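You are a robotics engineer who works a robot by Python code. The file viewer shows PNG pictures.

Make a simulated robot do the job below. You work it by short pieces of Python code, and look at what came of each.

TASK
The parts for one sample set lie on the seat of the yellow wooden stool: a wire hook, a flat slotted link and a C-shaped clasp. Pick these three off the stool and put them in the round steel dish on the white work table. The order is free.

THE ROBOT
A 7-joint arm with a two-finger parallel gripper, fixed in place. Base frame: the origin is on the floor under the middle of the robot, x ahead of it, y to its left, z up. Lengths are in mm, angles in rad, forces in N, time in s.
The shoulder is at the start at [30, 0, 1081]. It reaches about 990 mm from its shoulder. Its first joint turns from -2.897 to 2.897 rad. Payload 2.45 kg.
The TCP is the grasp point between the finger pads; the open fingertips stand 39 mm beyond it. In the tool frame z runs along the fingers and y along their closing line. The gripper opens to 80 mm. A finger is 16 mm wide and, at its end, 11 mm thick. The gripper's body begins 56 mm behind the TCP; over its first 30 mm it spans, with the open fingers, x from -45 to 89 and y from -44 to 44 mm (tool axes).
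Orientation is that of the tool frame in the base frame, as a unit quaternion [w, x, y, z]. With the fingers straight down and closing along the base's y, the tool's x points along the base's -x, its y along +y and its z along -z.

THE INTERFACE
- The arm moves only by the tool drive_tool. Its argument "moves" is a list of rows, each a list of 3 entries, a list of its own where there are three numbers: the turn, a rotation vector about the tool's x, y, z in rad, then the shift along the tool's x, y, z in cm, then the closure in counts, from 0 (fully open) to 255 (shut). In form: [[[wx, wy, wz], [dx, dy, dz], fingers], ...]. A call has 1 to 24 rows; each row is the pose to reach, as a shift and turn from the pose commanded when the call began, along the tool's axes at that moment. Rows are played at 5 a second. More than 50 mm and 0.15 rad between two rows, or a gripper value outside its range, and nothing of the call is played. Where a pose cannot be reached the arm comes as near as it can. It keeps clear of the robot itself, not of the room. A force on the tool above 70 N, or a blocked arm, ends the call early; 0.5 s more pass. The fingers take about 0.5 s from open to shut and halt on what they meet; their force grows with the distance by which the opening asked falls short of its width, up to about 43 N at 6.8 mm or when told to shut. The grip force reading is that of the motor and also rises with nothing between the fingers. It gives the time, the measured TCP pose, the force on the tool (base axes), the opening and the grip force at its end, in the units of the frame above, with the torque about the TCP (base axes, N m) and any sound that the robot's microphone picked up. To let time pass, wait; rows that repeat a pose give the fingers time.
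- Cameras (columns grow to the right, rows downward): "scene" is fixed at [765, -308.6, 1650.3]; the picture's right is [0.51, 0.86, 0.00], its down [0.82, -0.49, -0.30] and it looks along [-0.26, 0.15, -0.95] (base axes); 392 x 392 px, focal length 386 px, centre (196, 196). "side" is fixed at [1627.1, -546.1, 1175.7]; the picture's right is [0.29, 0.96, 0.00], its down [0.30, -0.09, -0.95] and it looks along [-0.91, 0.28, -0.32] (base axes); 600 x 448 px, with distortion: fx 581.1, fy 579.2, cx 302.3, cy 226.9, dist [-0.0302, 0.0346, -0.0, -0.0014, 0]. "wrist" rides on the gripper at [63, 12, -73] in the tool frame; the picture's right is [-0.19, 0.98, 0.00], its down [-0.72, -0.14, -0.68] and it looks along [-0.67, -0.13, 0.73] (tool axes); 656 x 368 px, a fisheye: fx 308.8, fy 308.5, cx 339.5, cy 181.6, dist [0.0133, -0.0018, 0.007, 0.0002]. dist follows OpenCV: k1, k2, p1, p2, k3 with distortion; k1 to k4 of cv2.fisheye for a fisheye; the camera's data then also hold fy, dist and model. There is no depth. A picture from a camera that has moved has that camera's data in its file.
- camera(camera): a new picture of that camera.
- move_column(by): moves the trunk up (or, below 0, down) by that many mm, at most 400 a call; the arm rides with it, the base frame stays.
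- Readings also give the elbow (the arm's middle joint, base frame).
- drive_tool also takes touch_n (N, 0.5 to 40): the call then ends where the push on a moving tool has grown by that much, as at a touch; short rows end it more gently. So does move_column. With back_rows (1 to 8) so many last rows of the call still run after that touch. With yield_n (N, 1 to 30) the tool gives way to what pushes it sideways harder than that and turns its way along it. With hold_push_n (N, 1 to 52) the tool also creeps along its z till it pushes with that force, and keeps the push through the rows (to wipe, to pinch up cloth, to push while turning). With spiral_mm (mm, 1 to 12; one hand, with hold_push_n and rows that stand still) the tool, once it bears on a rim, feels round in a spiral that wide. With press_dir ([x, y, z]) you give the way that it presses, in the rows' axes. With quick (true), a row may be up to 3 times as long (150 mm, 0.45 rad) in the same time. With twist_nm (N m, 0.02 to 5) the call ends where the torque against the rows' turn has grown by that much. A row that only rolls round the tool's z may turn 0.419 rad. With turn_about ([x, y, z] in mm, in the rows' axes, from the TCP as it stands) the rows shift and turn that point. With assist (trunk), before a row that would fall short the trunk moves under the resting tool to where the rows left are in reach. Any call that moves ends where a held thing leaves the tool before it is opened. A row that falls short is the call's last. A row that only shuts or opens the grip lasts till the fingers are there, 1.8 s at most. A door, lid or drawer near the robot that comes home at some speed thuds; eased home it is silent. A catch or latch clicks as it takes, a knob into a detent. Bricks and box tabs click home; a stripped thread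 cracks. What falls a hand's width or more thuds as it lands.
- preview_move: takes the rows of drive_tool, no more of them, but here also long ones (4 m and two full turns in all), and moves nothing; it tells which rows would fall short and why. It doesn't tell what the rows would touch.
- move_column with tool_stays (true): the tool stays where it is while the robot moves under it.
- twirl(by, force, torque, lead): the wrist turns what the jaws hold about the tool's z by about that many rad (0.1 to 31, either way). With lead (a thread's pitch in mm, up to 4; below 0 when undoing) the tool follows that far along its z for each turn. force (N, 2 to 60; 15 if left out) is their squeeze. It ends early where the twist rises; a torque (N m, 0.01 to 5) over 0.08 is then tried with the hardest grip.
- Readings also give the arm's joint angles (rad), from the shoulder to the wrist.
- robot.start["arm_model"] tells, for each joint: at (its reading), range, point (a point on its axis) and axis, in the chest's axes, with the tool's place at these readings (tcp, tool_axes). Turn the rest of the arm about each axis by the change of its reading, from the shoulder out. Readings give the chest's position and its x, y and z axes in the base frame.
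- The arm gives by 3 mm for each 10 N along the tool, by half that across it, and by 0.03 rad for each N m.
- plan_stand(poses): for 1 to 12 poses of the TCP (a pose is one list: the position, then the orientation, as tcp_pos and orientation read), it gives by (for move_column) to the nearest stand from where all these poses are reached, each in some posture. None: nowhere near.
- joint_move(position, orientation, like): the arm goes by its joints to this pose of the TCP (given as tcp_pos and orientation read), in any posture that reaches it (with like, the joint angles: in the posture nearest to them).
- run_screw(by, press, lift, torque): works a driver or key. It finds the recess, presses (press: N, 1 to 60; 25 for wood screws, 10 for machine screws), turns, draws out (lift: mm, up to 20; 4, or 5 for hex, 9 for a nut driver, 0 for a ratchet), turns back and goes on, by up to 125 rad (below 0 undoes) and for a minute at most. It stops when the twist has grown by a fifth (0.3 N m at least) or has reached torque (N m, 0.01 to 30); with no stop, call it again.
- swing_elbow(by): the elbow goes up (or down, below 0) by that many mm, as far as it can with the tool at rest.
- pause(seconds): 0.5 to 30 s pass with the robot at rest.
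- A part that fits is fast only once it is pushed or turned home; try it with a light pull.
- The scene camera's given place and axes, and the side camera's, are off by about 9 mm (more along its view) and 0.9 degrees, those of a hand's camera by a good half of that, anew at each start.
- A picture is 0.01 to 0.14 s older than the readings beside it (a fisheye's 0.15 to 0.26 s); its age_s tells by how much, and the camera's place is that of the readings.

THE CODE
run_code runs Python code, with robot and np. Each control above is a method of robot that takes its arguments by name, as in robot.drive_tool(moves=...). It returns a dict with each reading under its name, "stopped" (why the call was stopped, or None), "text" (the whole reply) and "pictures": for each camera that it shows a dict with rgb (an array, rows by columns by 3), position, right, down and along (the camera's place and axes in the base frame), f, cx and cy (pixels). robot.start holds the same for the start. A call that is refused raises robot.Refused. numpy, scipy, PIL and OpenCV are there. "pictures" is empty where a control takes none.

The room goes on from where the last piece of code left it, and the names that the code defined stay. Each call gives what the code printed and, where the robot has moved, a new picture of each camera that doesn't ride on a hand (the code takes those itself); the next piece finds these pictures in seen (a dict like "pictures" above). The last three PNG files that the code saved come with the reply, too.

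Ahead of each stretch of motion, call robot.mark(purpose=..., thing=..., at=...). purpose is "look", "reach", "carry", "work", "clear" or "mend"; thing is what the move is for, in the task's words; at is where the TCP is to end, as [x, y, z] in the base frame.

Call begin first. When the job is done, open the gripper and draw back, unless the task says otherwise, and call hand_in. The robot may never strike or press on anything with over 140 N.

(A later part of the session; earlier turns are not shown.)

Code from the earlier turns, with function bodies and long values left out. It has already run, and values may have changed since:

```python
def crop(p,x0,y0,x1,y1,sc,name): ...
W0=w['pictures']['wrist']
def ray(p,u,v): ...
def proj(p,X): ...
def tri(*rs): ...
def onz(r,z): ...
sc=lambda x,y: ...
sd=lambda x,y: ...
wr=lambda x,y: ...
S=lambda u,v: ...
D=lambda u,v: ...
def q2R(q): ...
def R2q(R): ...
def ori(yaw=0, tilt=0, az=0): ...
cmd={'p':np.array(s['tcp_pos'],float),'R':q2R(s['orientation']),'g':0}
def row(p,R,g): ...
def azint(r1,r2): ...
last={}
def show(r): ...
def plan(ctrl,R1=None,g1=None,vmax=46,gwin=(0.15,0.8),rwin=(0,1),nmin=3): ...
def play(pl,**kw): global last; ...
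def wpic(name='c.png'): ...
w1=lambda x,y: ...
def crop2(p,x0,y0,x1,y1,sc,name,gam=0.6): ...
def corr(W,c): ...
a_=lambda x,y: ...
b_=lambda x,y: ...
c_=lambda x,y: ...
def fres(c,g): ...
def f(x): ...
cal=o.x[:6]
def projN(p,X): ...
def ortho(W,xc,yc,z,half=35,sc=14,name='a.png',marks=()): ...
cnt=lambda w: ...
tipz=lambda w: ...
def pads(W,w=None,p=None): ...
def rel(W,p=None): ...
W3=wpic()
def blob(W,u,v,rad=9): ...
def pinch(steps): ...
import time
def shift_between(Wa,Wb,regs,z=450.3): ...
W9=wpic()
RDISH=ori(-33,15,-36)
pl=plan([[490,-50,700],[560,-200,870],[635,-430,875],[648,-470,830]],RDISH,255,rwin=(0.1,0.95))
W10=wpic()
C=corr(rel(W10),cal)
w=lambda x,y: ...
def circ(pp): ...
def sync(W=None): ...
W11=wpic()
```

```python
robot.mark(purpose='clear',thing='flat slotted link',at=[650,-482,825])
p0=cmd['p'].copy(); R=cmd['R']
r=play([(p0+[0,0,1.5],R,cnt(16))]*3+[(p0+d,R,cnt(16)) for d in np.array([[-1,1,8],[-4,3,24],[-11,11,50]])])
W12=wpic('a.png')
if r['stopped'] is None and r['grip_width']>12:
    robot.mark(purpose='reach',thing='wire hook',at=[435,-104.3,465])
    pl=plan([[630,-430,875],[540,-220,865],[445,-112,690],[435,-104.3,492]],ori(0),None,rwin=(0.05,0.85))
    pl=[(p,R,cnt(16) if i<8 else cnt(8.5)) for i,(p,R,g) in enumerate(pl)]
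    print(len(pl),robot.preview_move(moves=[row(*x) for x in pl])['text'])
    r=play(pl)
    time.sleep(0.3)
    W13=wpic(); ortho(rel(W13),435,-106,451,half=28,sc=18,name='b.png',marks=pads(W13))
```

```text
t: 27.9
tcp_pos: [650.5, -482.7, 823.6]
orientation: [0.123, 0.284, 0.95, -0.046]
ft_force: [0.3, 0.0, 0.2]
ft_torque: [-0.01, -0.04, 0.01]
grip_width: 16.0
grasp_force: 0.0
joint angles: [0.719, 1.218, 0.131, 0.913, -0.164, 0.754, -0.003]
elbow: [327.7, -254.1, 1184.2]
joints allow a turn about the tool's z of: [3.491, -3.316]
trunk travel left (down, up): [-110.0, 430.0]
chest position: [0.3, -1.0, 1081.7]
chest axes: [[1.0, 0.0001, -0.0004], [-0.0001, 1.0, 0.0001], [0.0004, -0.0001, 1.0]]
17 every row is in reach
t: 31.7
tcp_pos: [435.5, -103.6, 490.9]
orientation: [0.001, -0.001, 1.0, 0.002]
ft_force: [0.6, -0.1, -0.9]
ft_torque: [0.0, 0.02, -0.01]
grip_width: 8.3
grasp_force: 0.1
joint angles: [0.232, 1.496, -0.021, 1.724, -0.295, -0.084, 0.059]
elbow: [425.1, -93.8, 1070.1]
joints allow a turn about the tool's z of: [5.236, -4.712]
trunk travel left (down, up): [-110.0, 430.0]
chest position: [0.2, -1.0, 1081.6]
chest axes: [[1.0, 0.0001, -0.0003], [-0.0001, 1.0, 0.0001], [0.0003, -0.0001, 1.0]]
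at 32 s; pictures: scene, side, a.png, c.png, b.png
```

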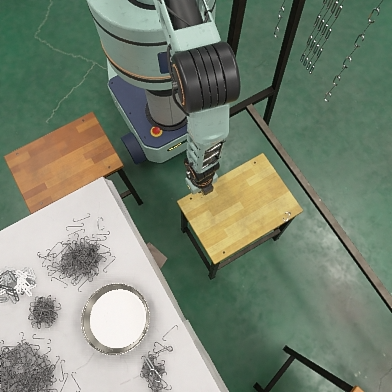

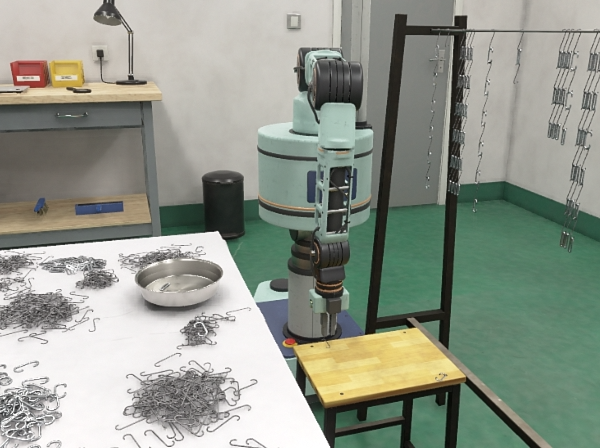

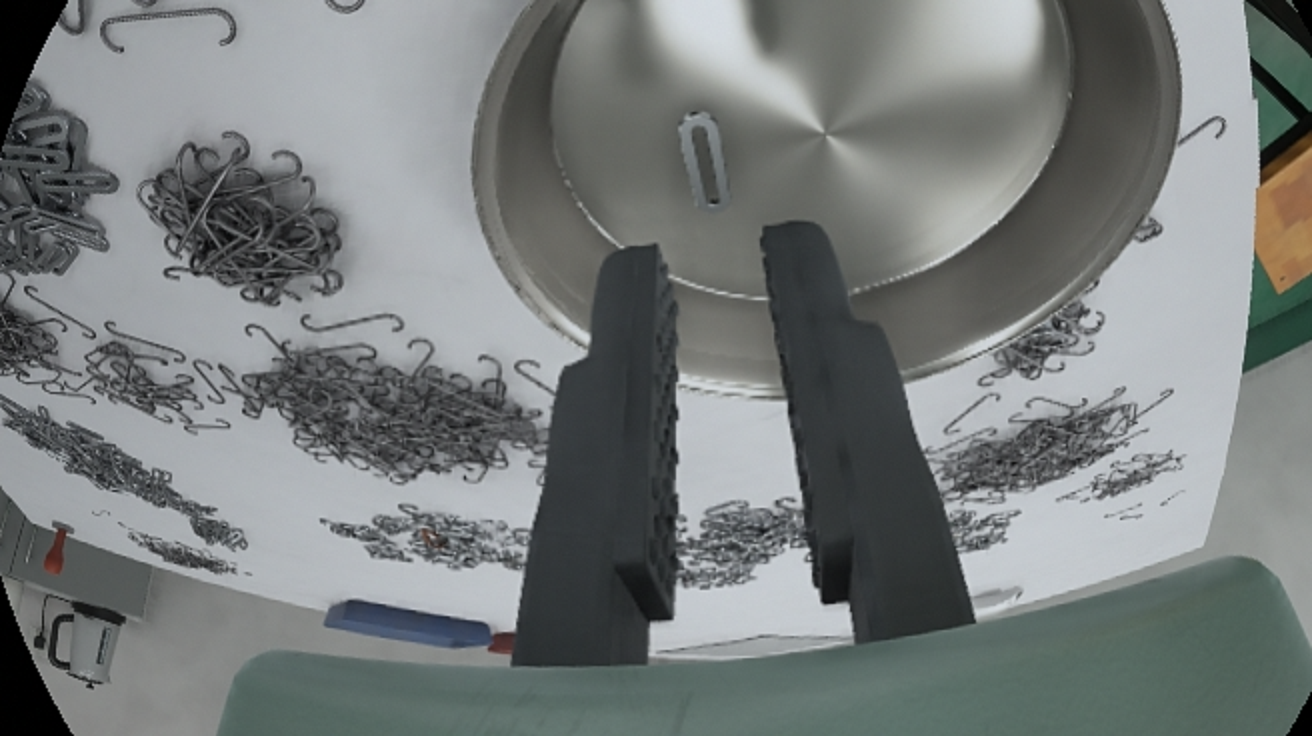

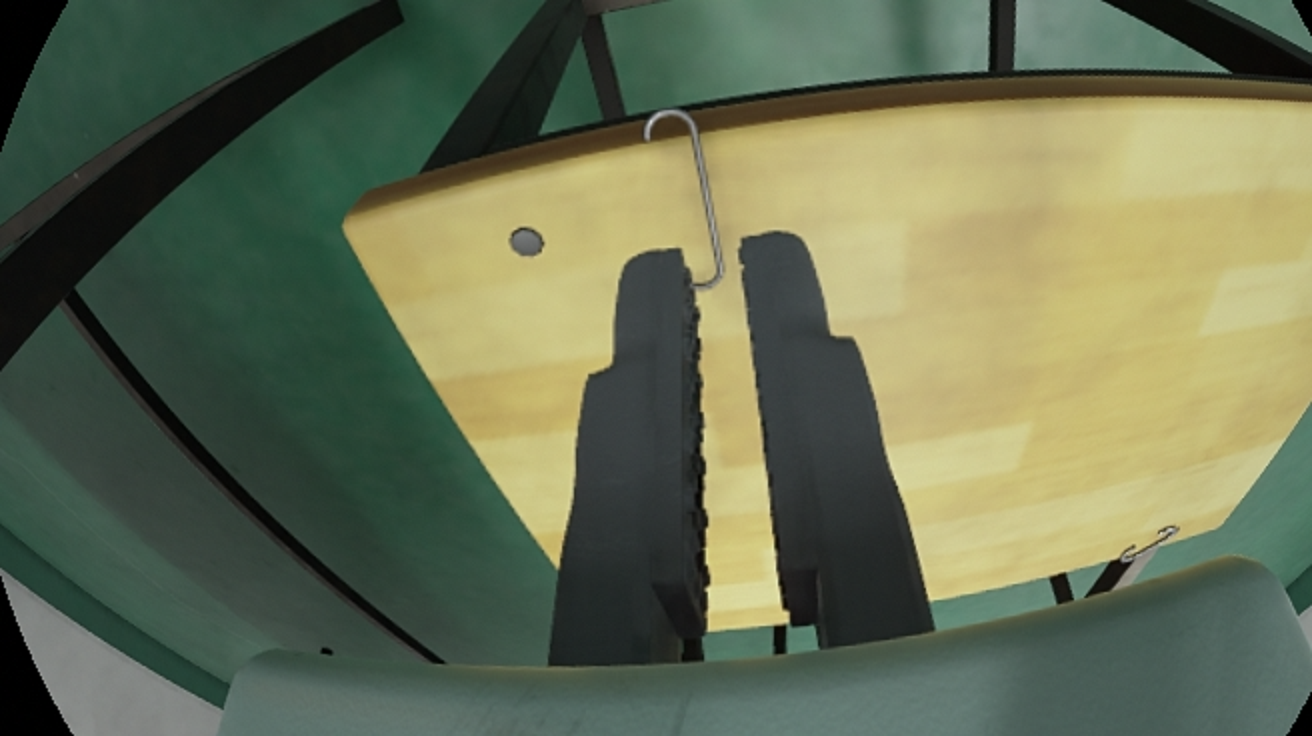

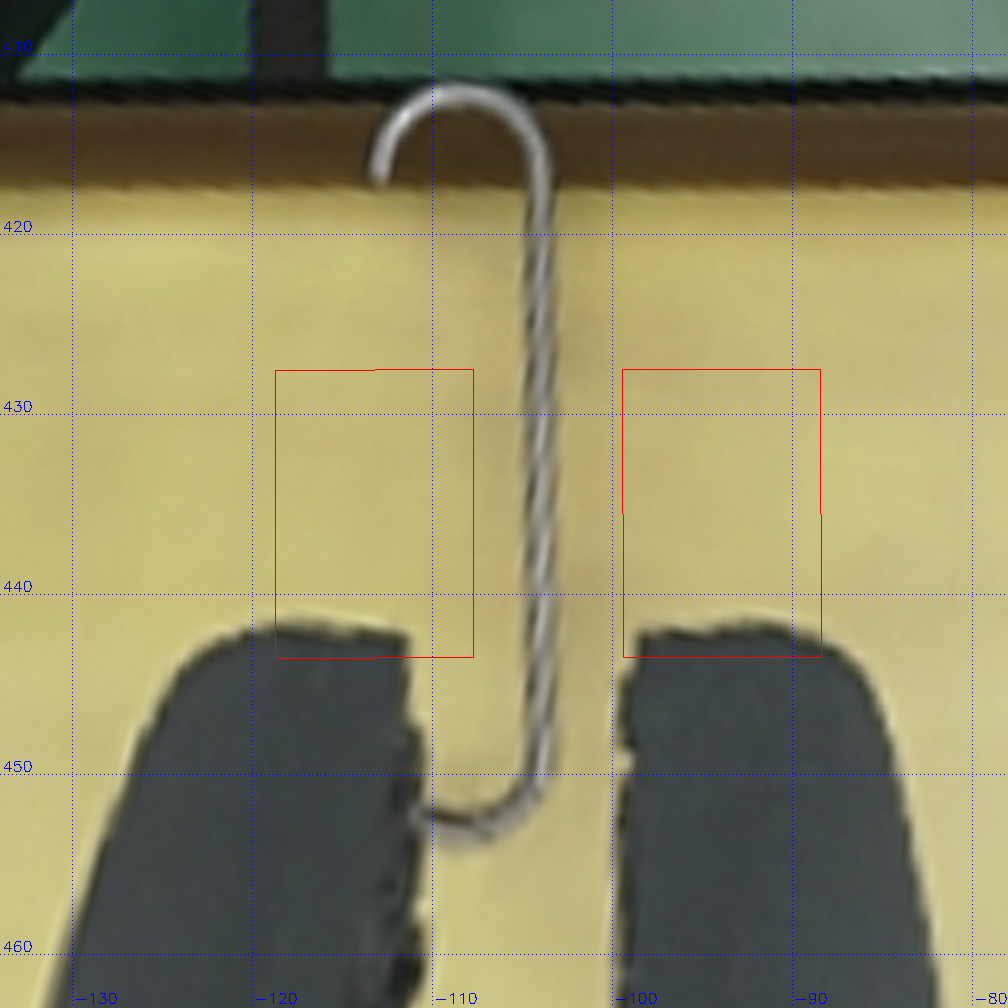

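```python
W13=wpic(); ortho(rel(W13),435,-106,451,half=28,sc=18,name='b.png',marks=pads(W13))
regs2=[(428,446,-153,-135),(416,424,-90,60),(425,440,-110,-98)]
d=shift_between(W3,W13,regs2); print(d,W3['tcp']+d[0],W13['tcp'],cmd['p'])
```

```text
(array([   0.92 , -103.276,   27.749]), np.float64(14.095164735357626)) [ 434.72  -103.076  496.749] [ 435.5 -103.6  490.9] [ 435.  -104.3  492. ]
at 32 s; pictures: c.png, b.png
```

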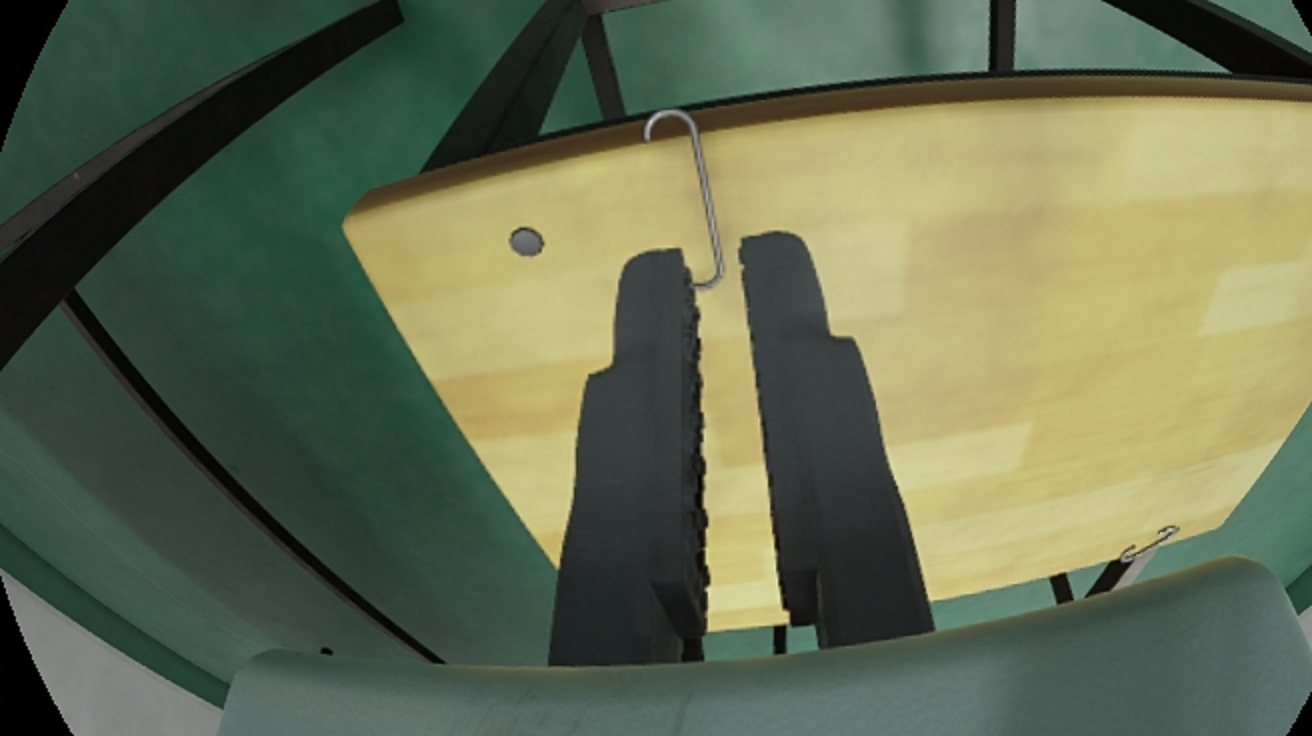

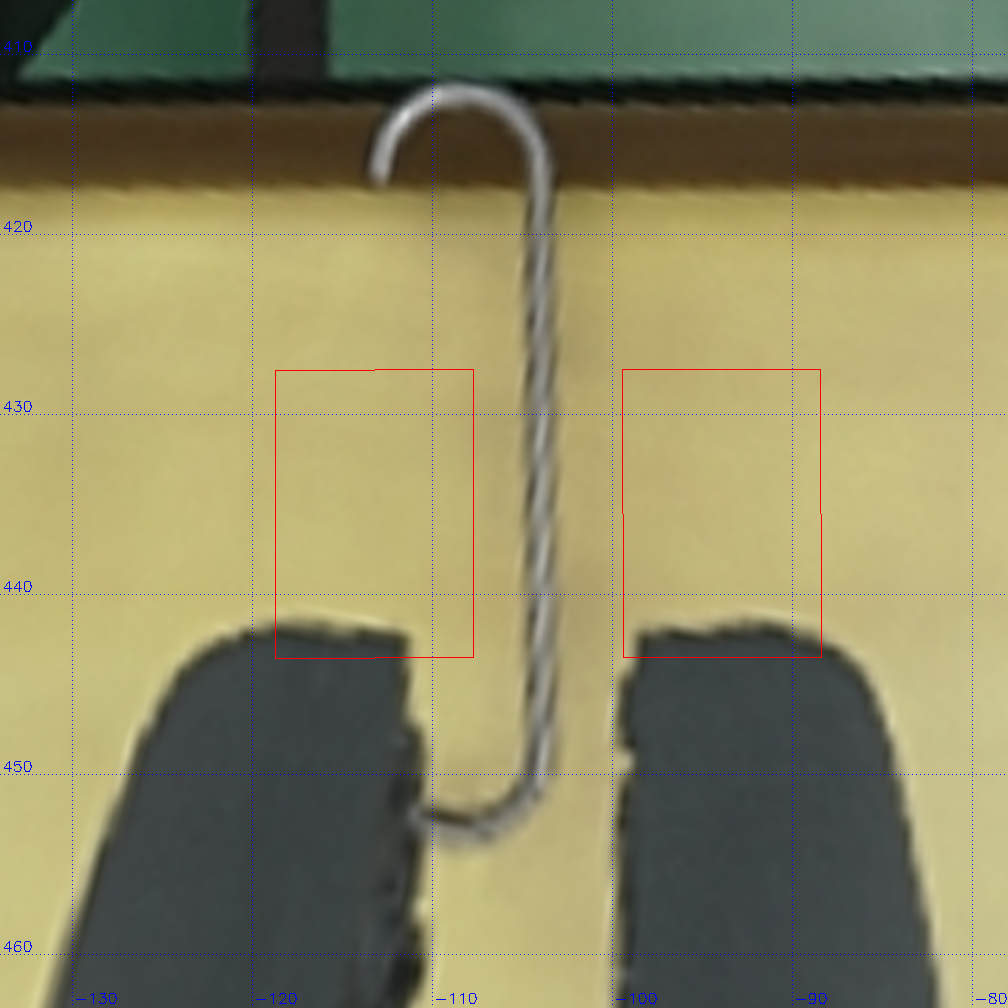

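```python
robot.mark(purpose='reach',thing='wire hook',at=[434.5,-104.2,465])
R=ori(0); g=cmd['g']
zs=[487.5,482.5,477.5,474,471.5]+list(np.arange(470,459,-1.3))
r=play([(np.array([434.0,-104.7,z]),R,g) for z in zs],touch_n=2.5)
time.sleep(0.3)
W14=wpic(); print(r['tcp_pos'][2]-tipz(r['grip_width']))
ortho(rel(W14),435,-106,r['tcp_pos'][2]-tipz(r['grip_width'])+0.8,half=28,sc=18,name='b.png',marks=pads(W14))
```

```text
t: 34.2
tcp_pos: [434.1, -105.5, 467.3]
orientation: [0.001, -0.001, 1.0, 0.002]
ft_force: [-0.4, 0.5, 1.4]
ft_torque: [-0.02, 0.0, -0.01]
grip_width: 8.3
grasp_force: 0.0
joint angles: [0.234, 1.557, -0.021, 1.662, -0.295, -0.082, 0.058]
elbow: [426.1, -95.6, 1048.9]
joints allow a turn about the tool's z of: [5.236, -4.712]
trunk travel left (down, up): [-110.0, 430.0]
chest position: [0.2, -0.9, 1081.6]
chest axes: [[1.0, 0.0001, -0.0003], [-0.0001, 1.0, 0.0], [0.0003, 0.0, 1.0]]
stopped in row 10: the force on the tool changed by as much as was asked; the commanded pose now lies on the row's line, as far along as the tool got
450.5987
at 34 s; pictures: scene, side, c.png, b.png
```

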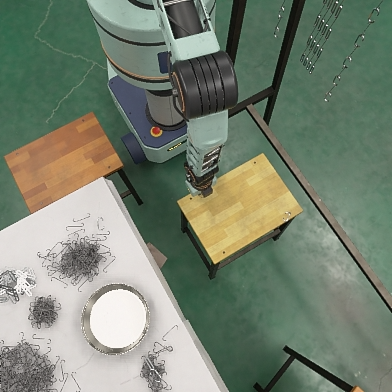

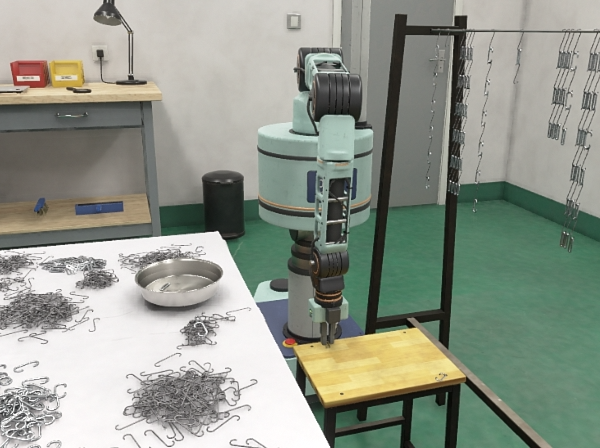

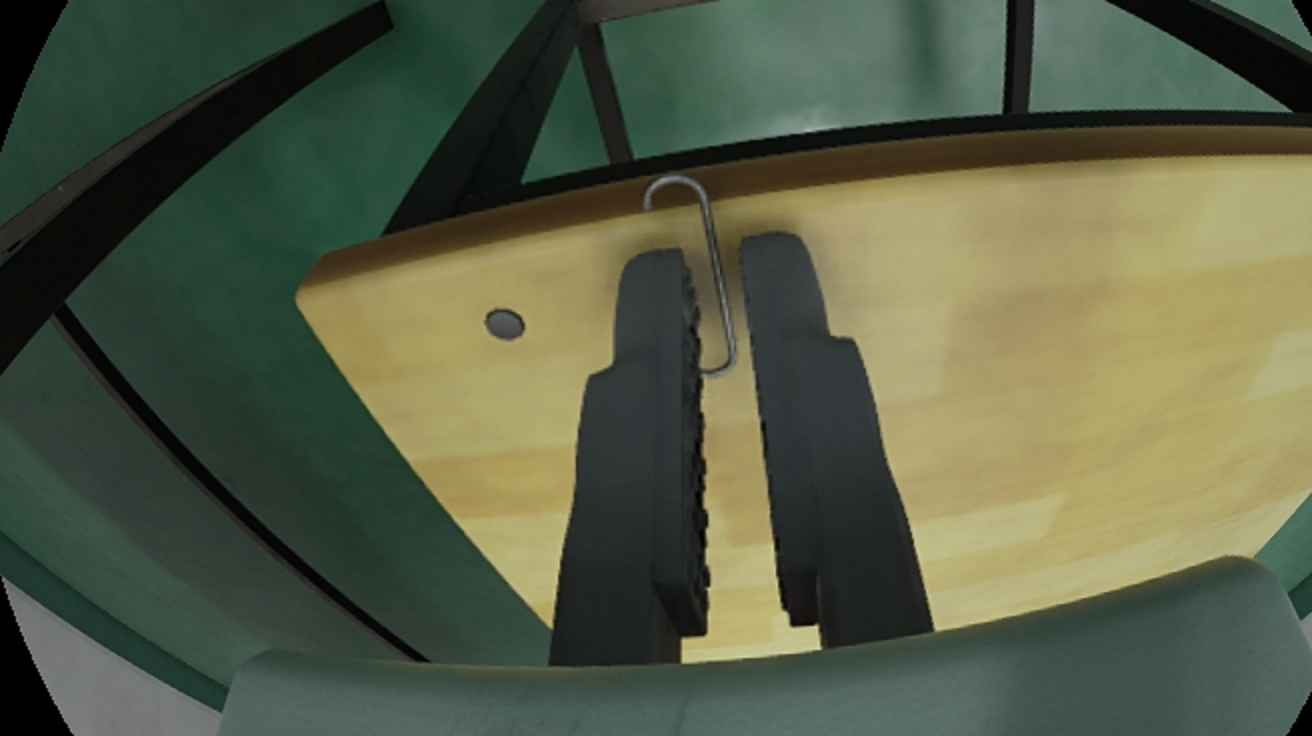

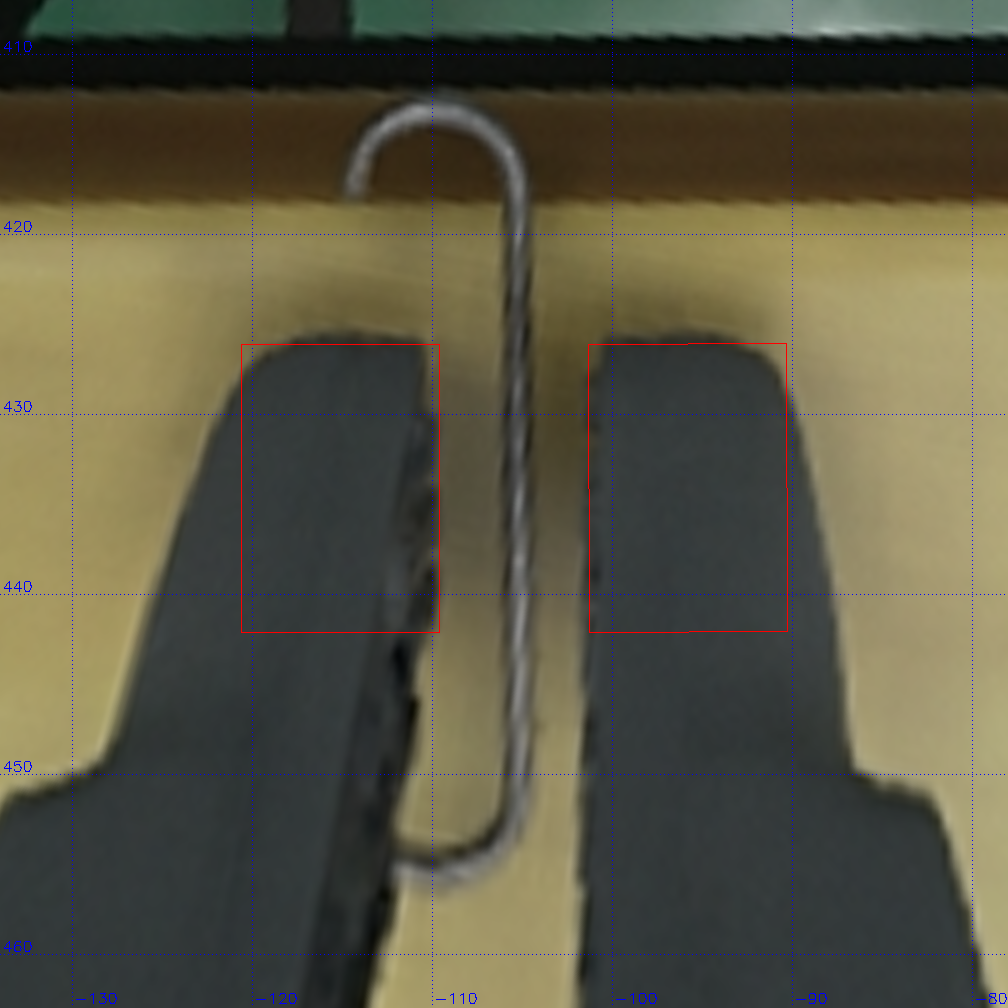

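```python
r=pinch([(2.6,8.5),(5.0,8.5),(5.0,0),(5.0,0)])
time.sleep(0.3)
W15=wpic(); crop2(W15,280,60,440,200,7,'b.png')
```

```text
t: 35.3
tcp_pos: [433.6, -104.6, 465.4]
orientation: [0.001, -0.001, 1.0, 0.001]
ft_force: [-0.1, -0.4, 5.8]
mean force: [0.4, -0.58, 7.32]
ft_torque: [0.01, 0.05, -0.03]
grip_width: 1.7
grasp_force: 37.8
joint angles: [0.234, 1.564, -0.021, 1.655, -0.293, -0.082, 0.058]
elbow: [424.6, -96.2, 1044.8]
joints allow a turn about the tool's z of: [5.236, -4.712]
trunk travel left (down, up): [-110.0, 430.0]
chest position: [0.0, -0.9, 1081.6]
chest axes: [[1.0, 0.0, -0.0001], [0.0, 1.0, 0.0], [0.0001, 0.0, 1.0]]
at 35 s; pictures: scene, side, c.png, b.png
```

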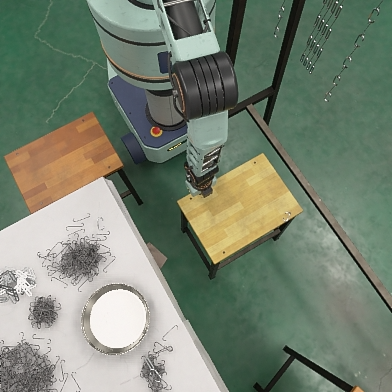

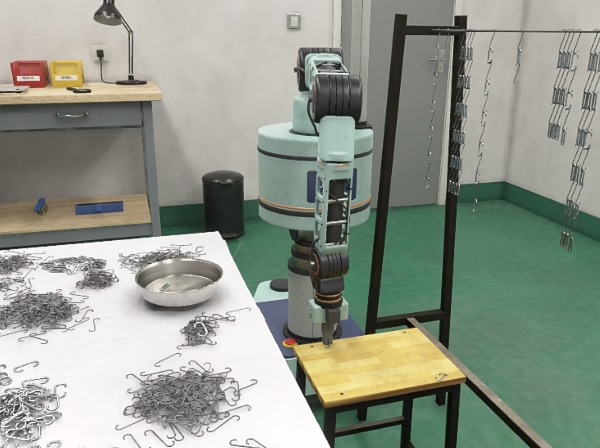

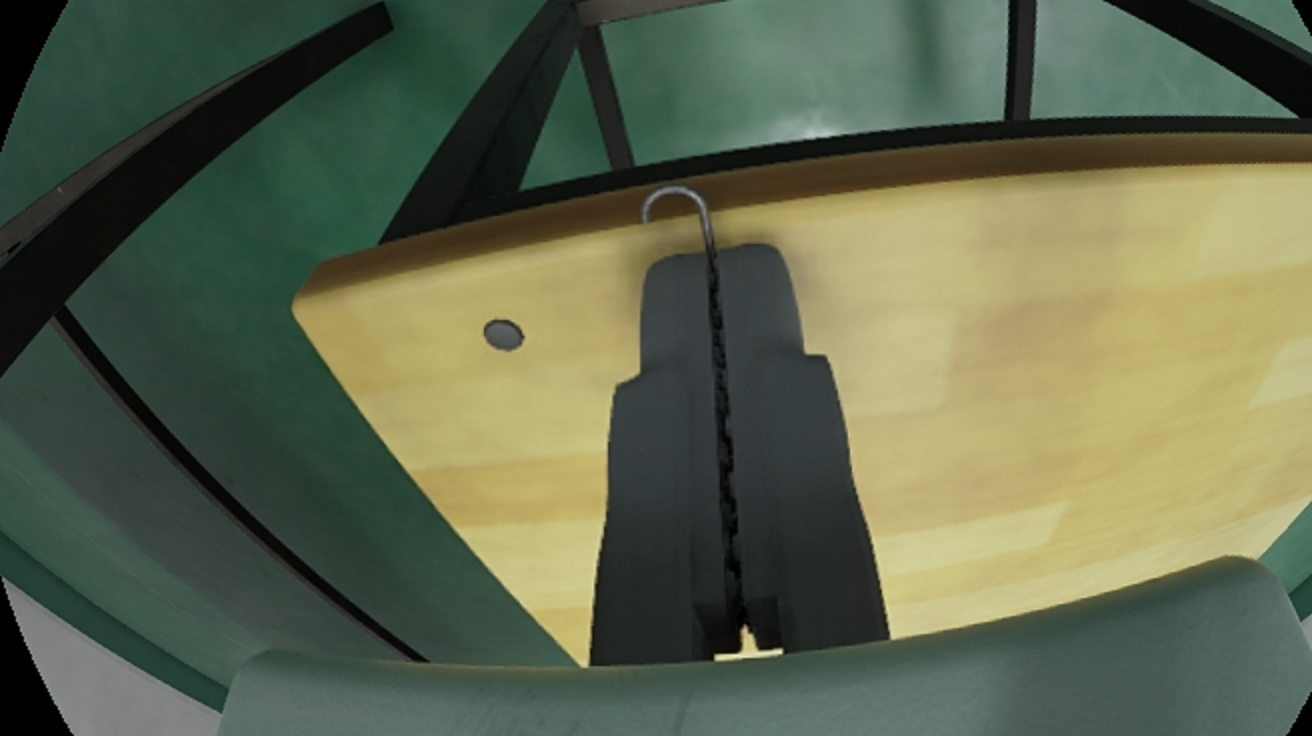

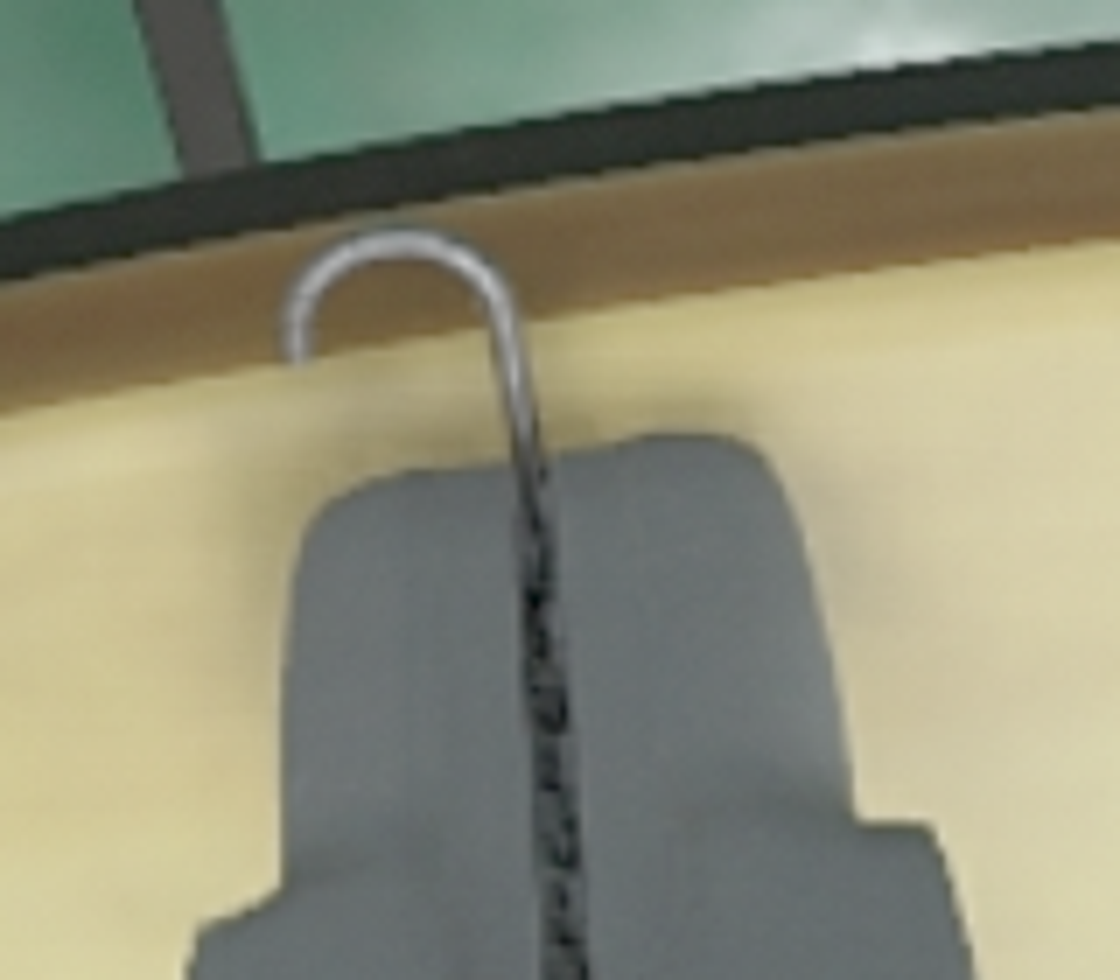

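```python
robot.mark(purpose='carry',thing='wire hook',at=[678,-466,777])
p0=cmd['p'].copy(); R=cmd['R']
r=play([(p0+d,R,255) for d in np.array([[0,0,3],[0.5,0,8],[4,0,17],[11,-1,30],[18,-2,42]])])
time.sleep(0.3)
W16=wpic(); crop2(W16,280,60,440,200,7,'b.png')
```

```text
t: 36.8
tcp_pos: [453.2, -106.6, 503.9]
orientation: [0.001, -0.001, 1.0, 0.002]
ft_force: [0.7, -0.7, 0.1]
ft_torque: [-0.01, -0.01, -0.02]
grip_width: 1.7
grasp_force: 38.6
joint angles: [0.241, 1.468, -0.007, 1.707, -0.297, -0.037, 0.052]
elbow: [426.7, -97.2, 1085.9]
joints allow a turn about the tool's z of: [5.411, -4.887]
trunk travel left (down, up): [-110.0, 430.0]
chest position: [0.2, -1.0, 1081.6]
chest axes: [[1.0, 0.0001, -0.0003], [-0.0001, 1.0, 0.0001], [0.0003, -0.0001, 1.0]]
at 37 s; pictures: scene, side, c.png, b.png
```

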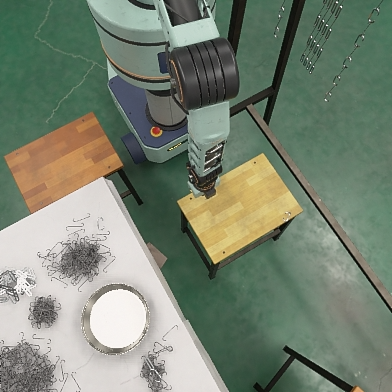

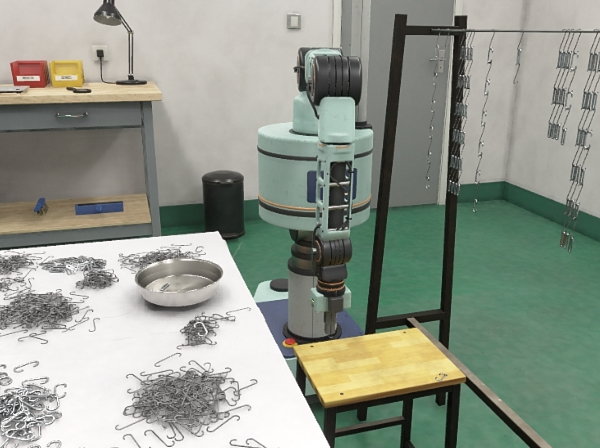

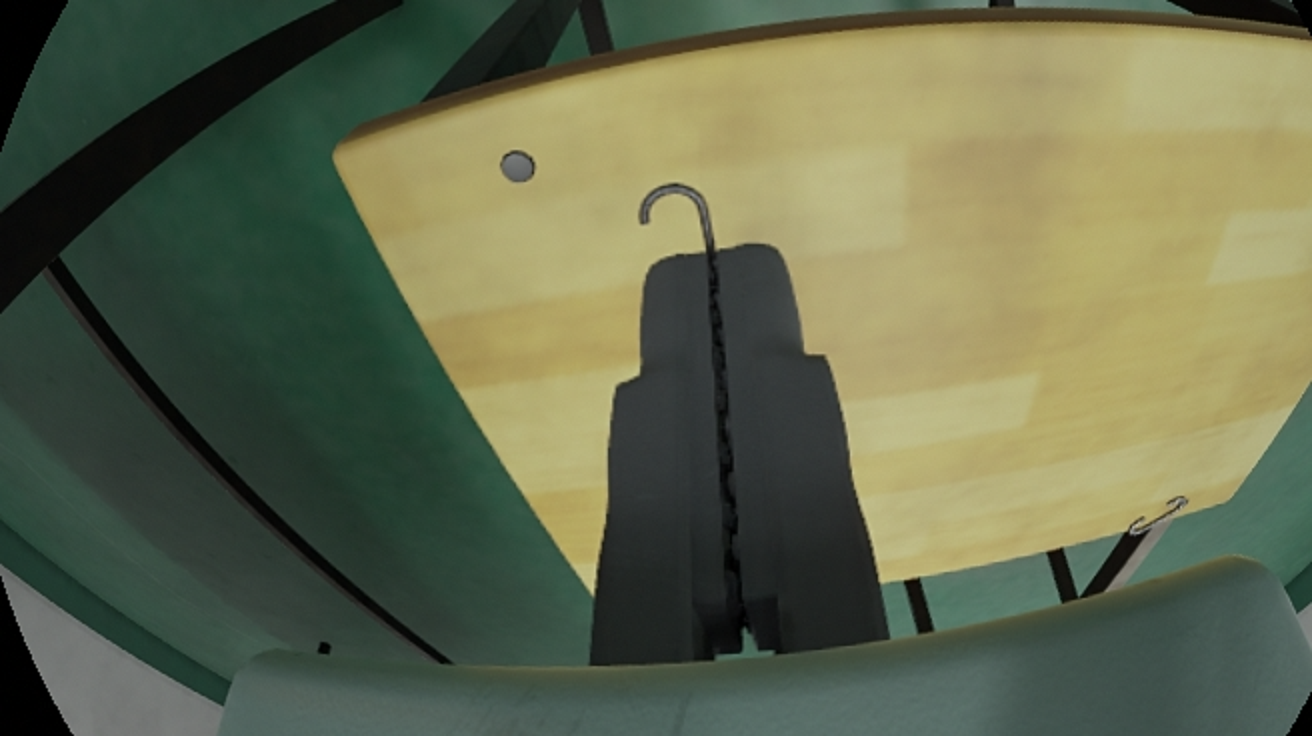

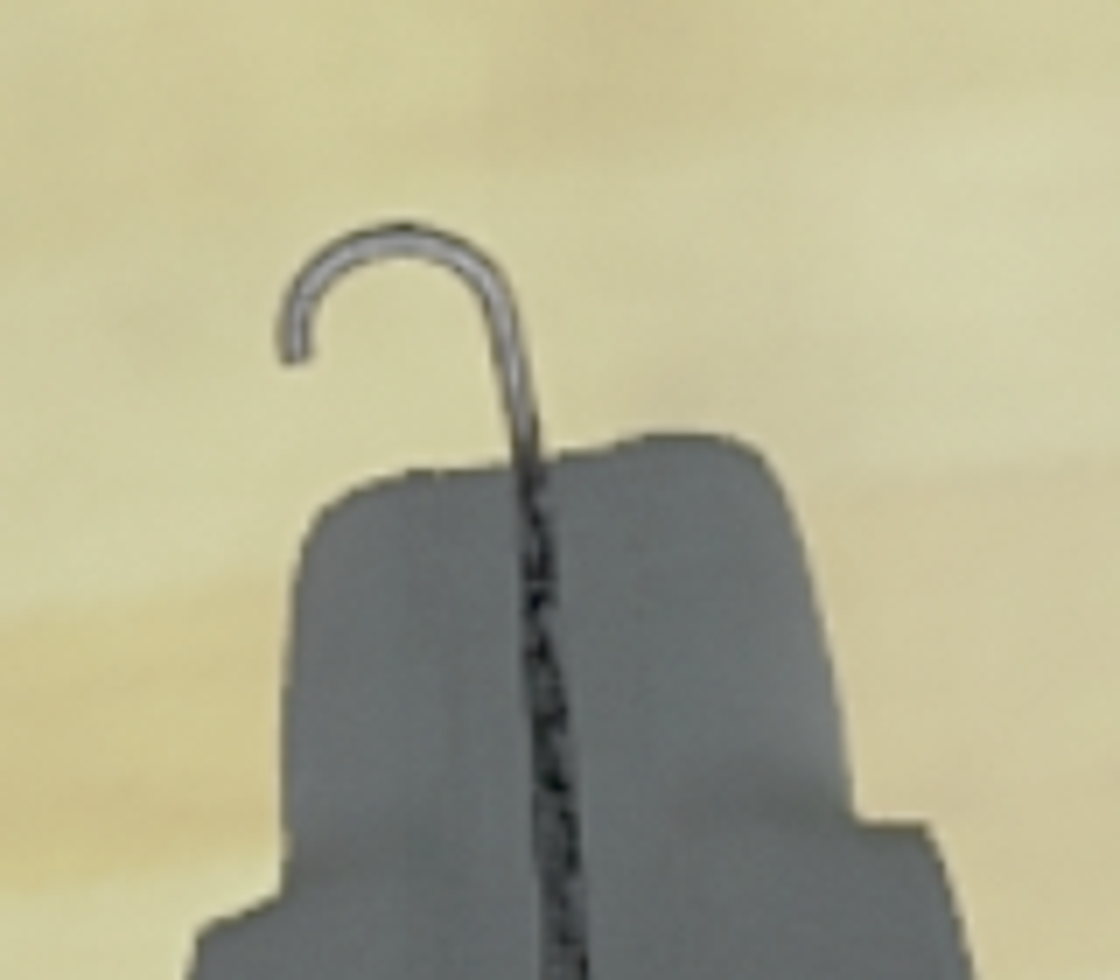

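```python
pl=plan([[500,-115,680],[570,-220,865],[655,-420,875],[673,-464,797]],RDISH,255,rwin=(0.1,0.9))
print(len(pl),robot.preview_move(moves=[row(*x) for x in pl])['text'])
r=play(pl)
if r['stopped'] is None:
    W17=wpic('a.png')
    cmd['p']=np.array(r['tcp_pos'],float)
    p0=cmd['p'].copy(); p1=np.array([676,-468,775.5])
    r=play([(p0+(p1-p0)*u,RDISH,255) for u in (.22,.44,.66,.82,.93,1)],touch_n=2.5)
    time.sleep(0.3)
W18=wpic()
```

```text
17 every row is in reach
t: 41.2
tcp_pos: [674.0, -460.5, 797.4]
orientation: [0.121, 0.28, 0.951, -0.045]
ft_force: [0.5, -0.7, -0.2]
ft_torque: [-0.04, 0.01, 0.0]
grip_width: 1.7
grasp_force: 38.7
joint angles: [0.642, 1.286, 0.056, 0.838, -0.084, 0.759, -0.007]
elbow: [352.1, -238.0, 1156.4]
joints allow a turn about the tool's z of: [3.316, -3.316]
trunk travel left (down, up): [-110.0, 430.0]
chest position: [0.3, -1.0, 1081.6]
chest axes: [[1.0, 0.0001, -0.0004], [-0.0001, 1.0, 0.0001], [0.0004, -0.0001, 1.0]]
t: 43.0
tcp_pos: [674.7, -468.9, 776.8]
orientation: [0.121, 0.28, 0.951, -0.045]
ft_force: [0.4, -0.5, -0.2]
ft_torque: [0.02, 0.0, 0.02]
grip_width: 1.7
grasp_force: 38.3
joint angles: [0.649, 1.346, 0.058, 0.768, -0.082, 0.77, -0.019]
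elbow: [352.6, -240.9, 1131.7]
joints allow a turn about the tool's z of: [3.316, -3.316]
trunk travel left (down, up): [-110.0, 430.0]
chest position: [0.2, -1.0, 1081.6]
chest axes: [[1.0, 0.0001, -0.0003], [-0.0001, 1.0, 0.0001], [0.0003, -0.0001, 1.0]]
at 43 s; pictures: scene, side, a.png, c.png
```

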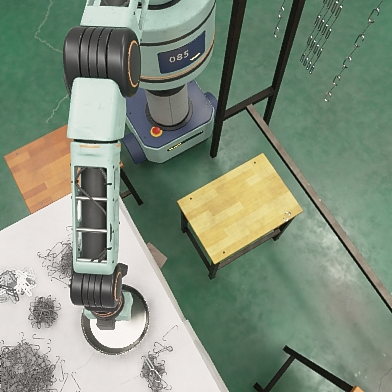

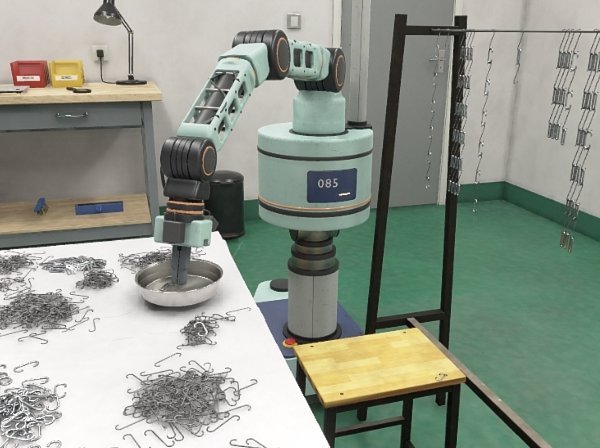

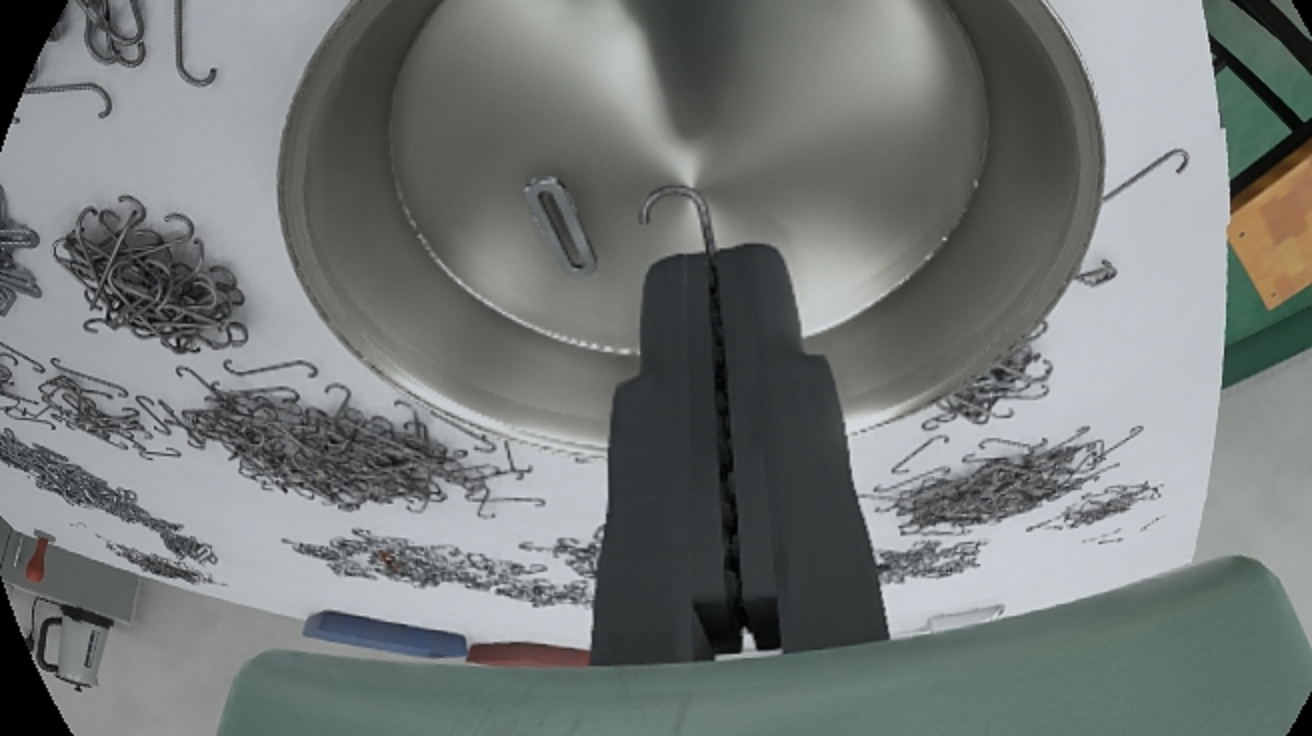

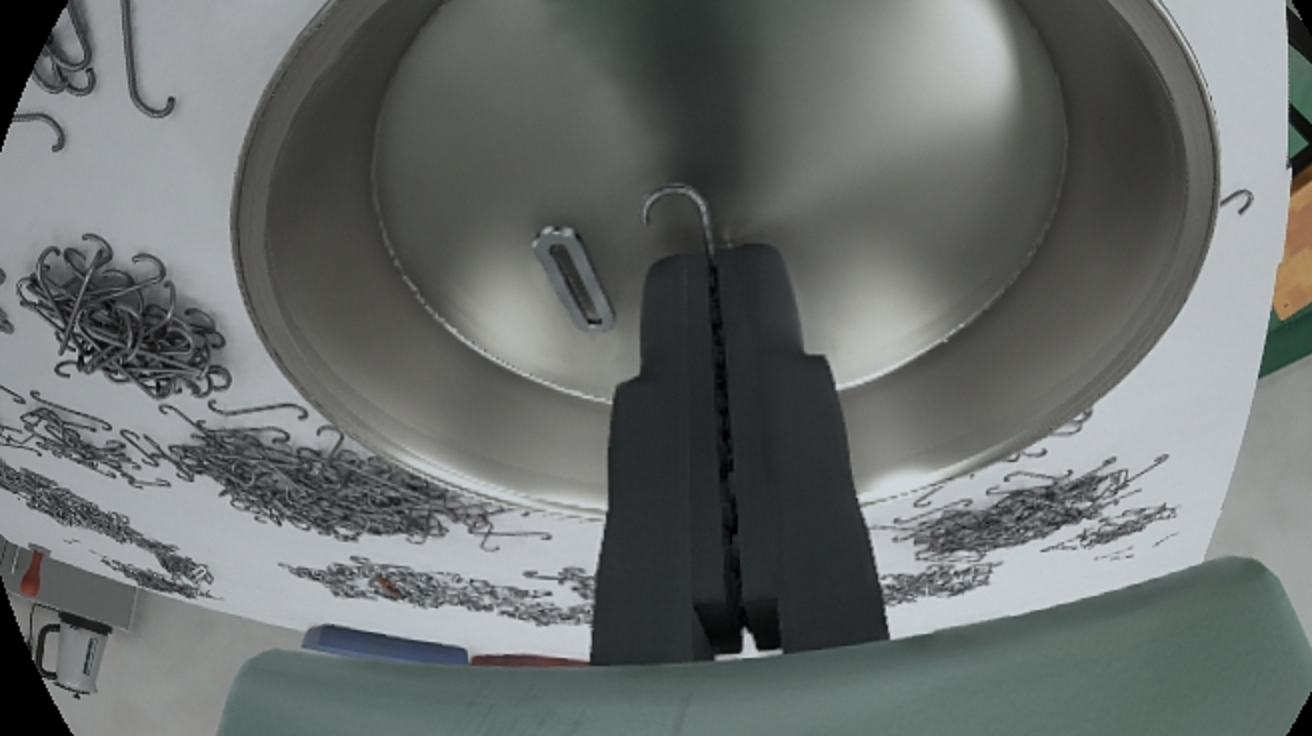

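```python
robot.mark(purpose='clear',thing='wire hook',at=[667,-455,826])
p0=cmd['p'].copy(); R=cmd['R']
r=play([(p0,R,cnt(13))]+[(p0+d,R,cnt(13)) for d in np.array([[0,0,1],[-1,1,8],[-4,4,24],[-9,13,50]])])
W19=wpic('c.png')
ortho(rel(W16),643,90,451.5,half=30,sc=14,name='a.png')
ortho(rel(W9),643,90,451.5,half=30,sc=14,name='b.png')
```

```text
t: 45.2
tcp_pos: [665.3, -456.1, 826.9]
orientation: [0.121, 0.28, 0.951, -0.045]
ft_force: [0.0, 0.8, -0.8]
ft_torque: [0.0, -0.02, -0.02]
grip_width: 12.8
grasp_force: 0.0
joint angles: [0.644, 1.201, 0.054, 0.937, -0.079, 0.744, -0.007]
elbow: [346.3, -233.8, 1191.2]
joints allow a turn about the tool's z of: [3.491, -3.316]
trunk travel left (down, up): [-110.0, 430.0]
chest position: [0.3, -1.1, 1081.6]
chest axes: [[1.0, 0.0001, -0.0004], [-0.0001, 1.0, 0.0002], [0.0004, -0.0002, 1.0]]
at 45 s; pictures: scene, side, c.png, a.png, b.png
```

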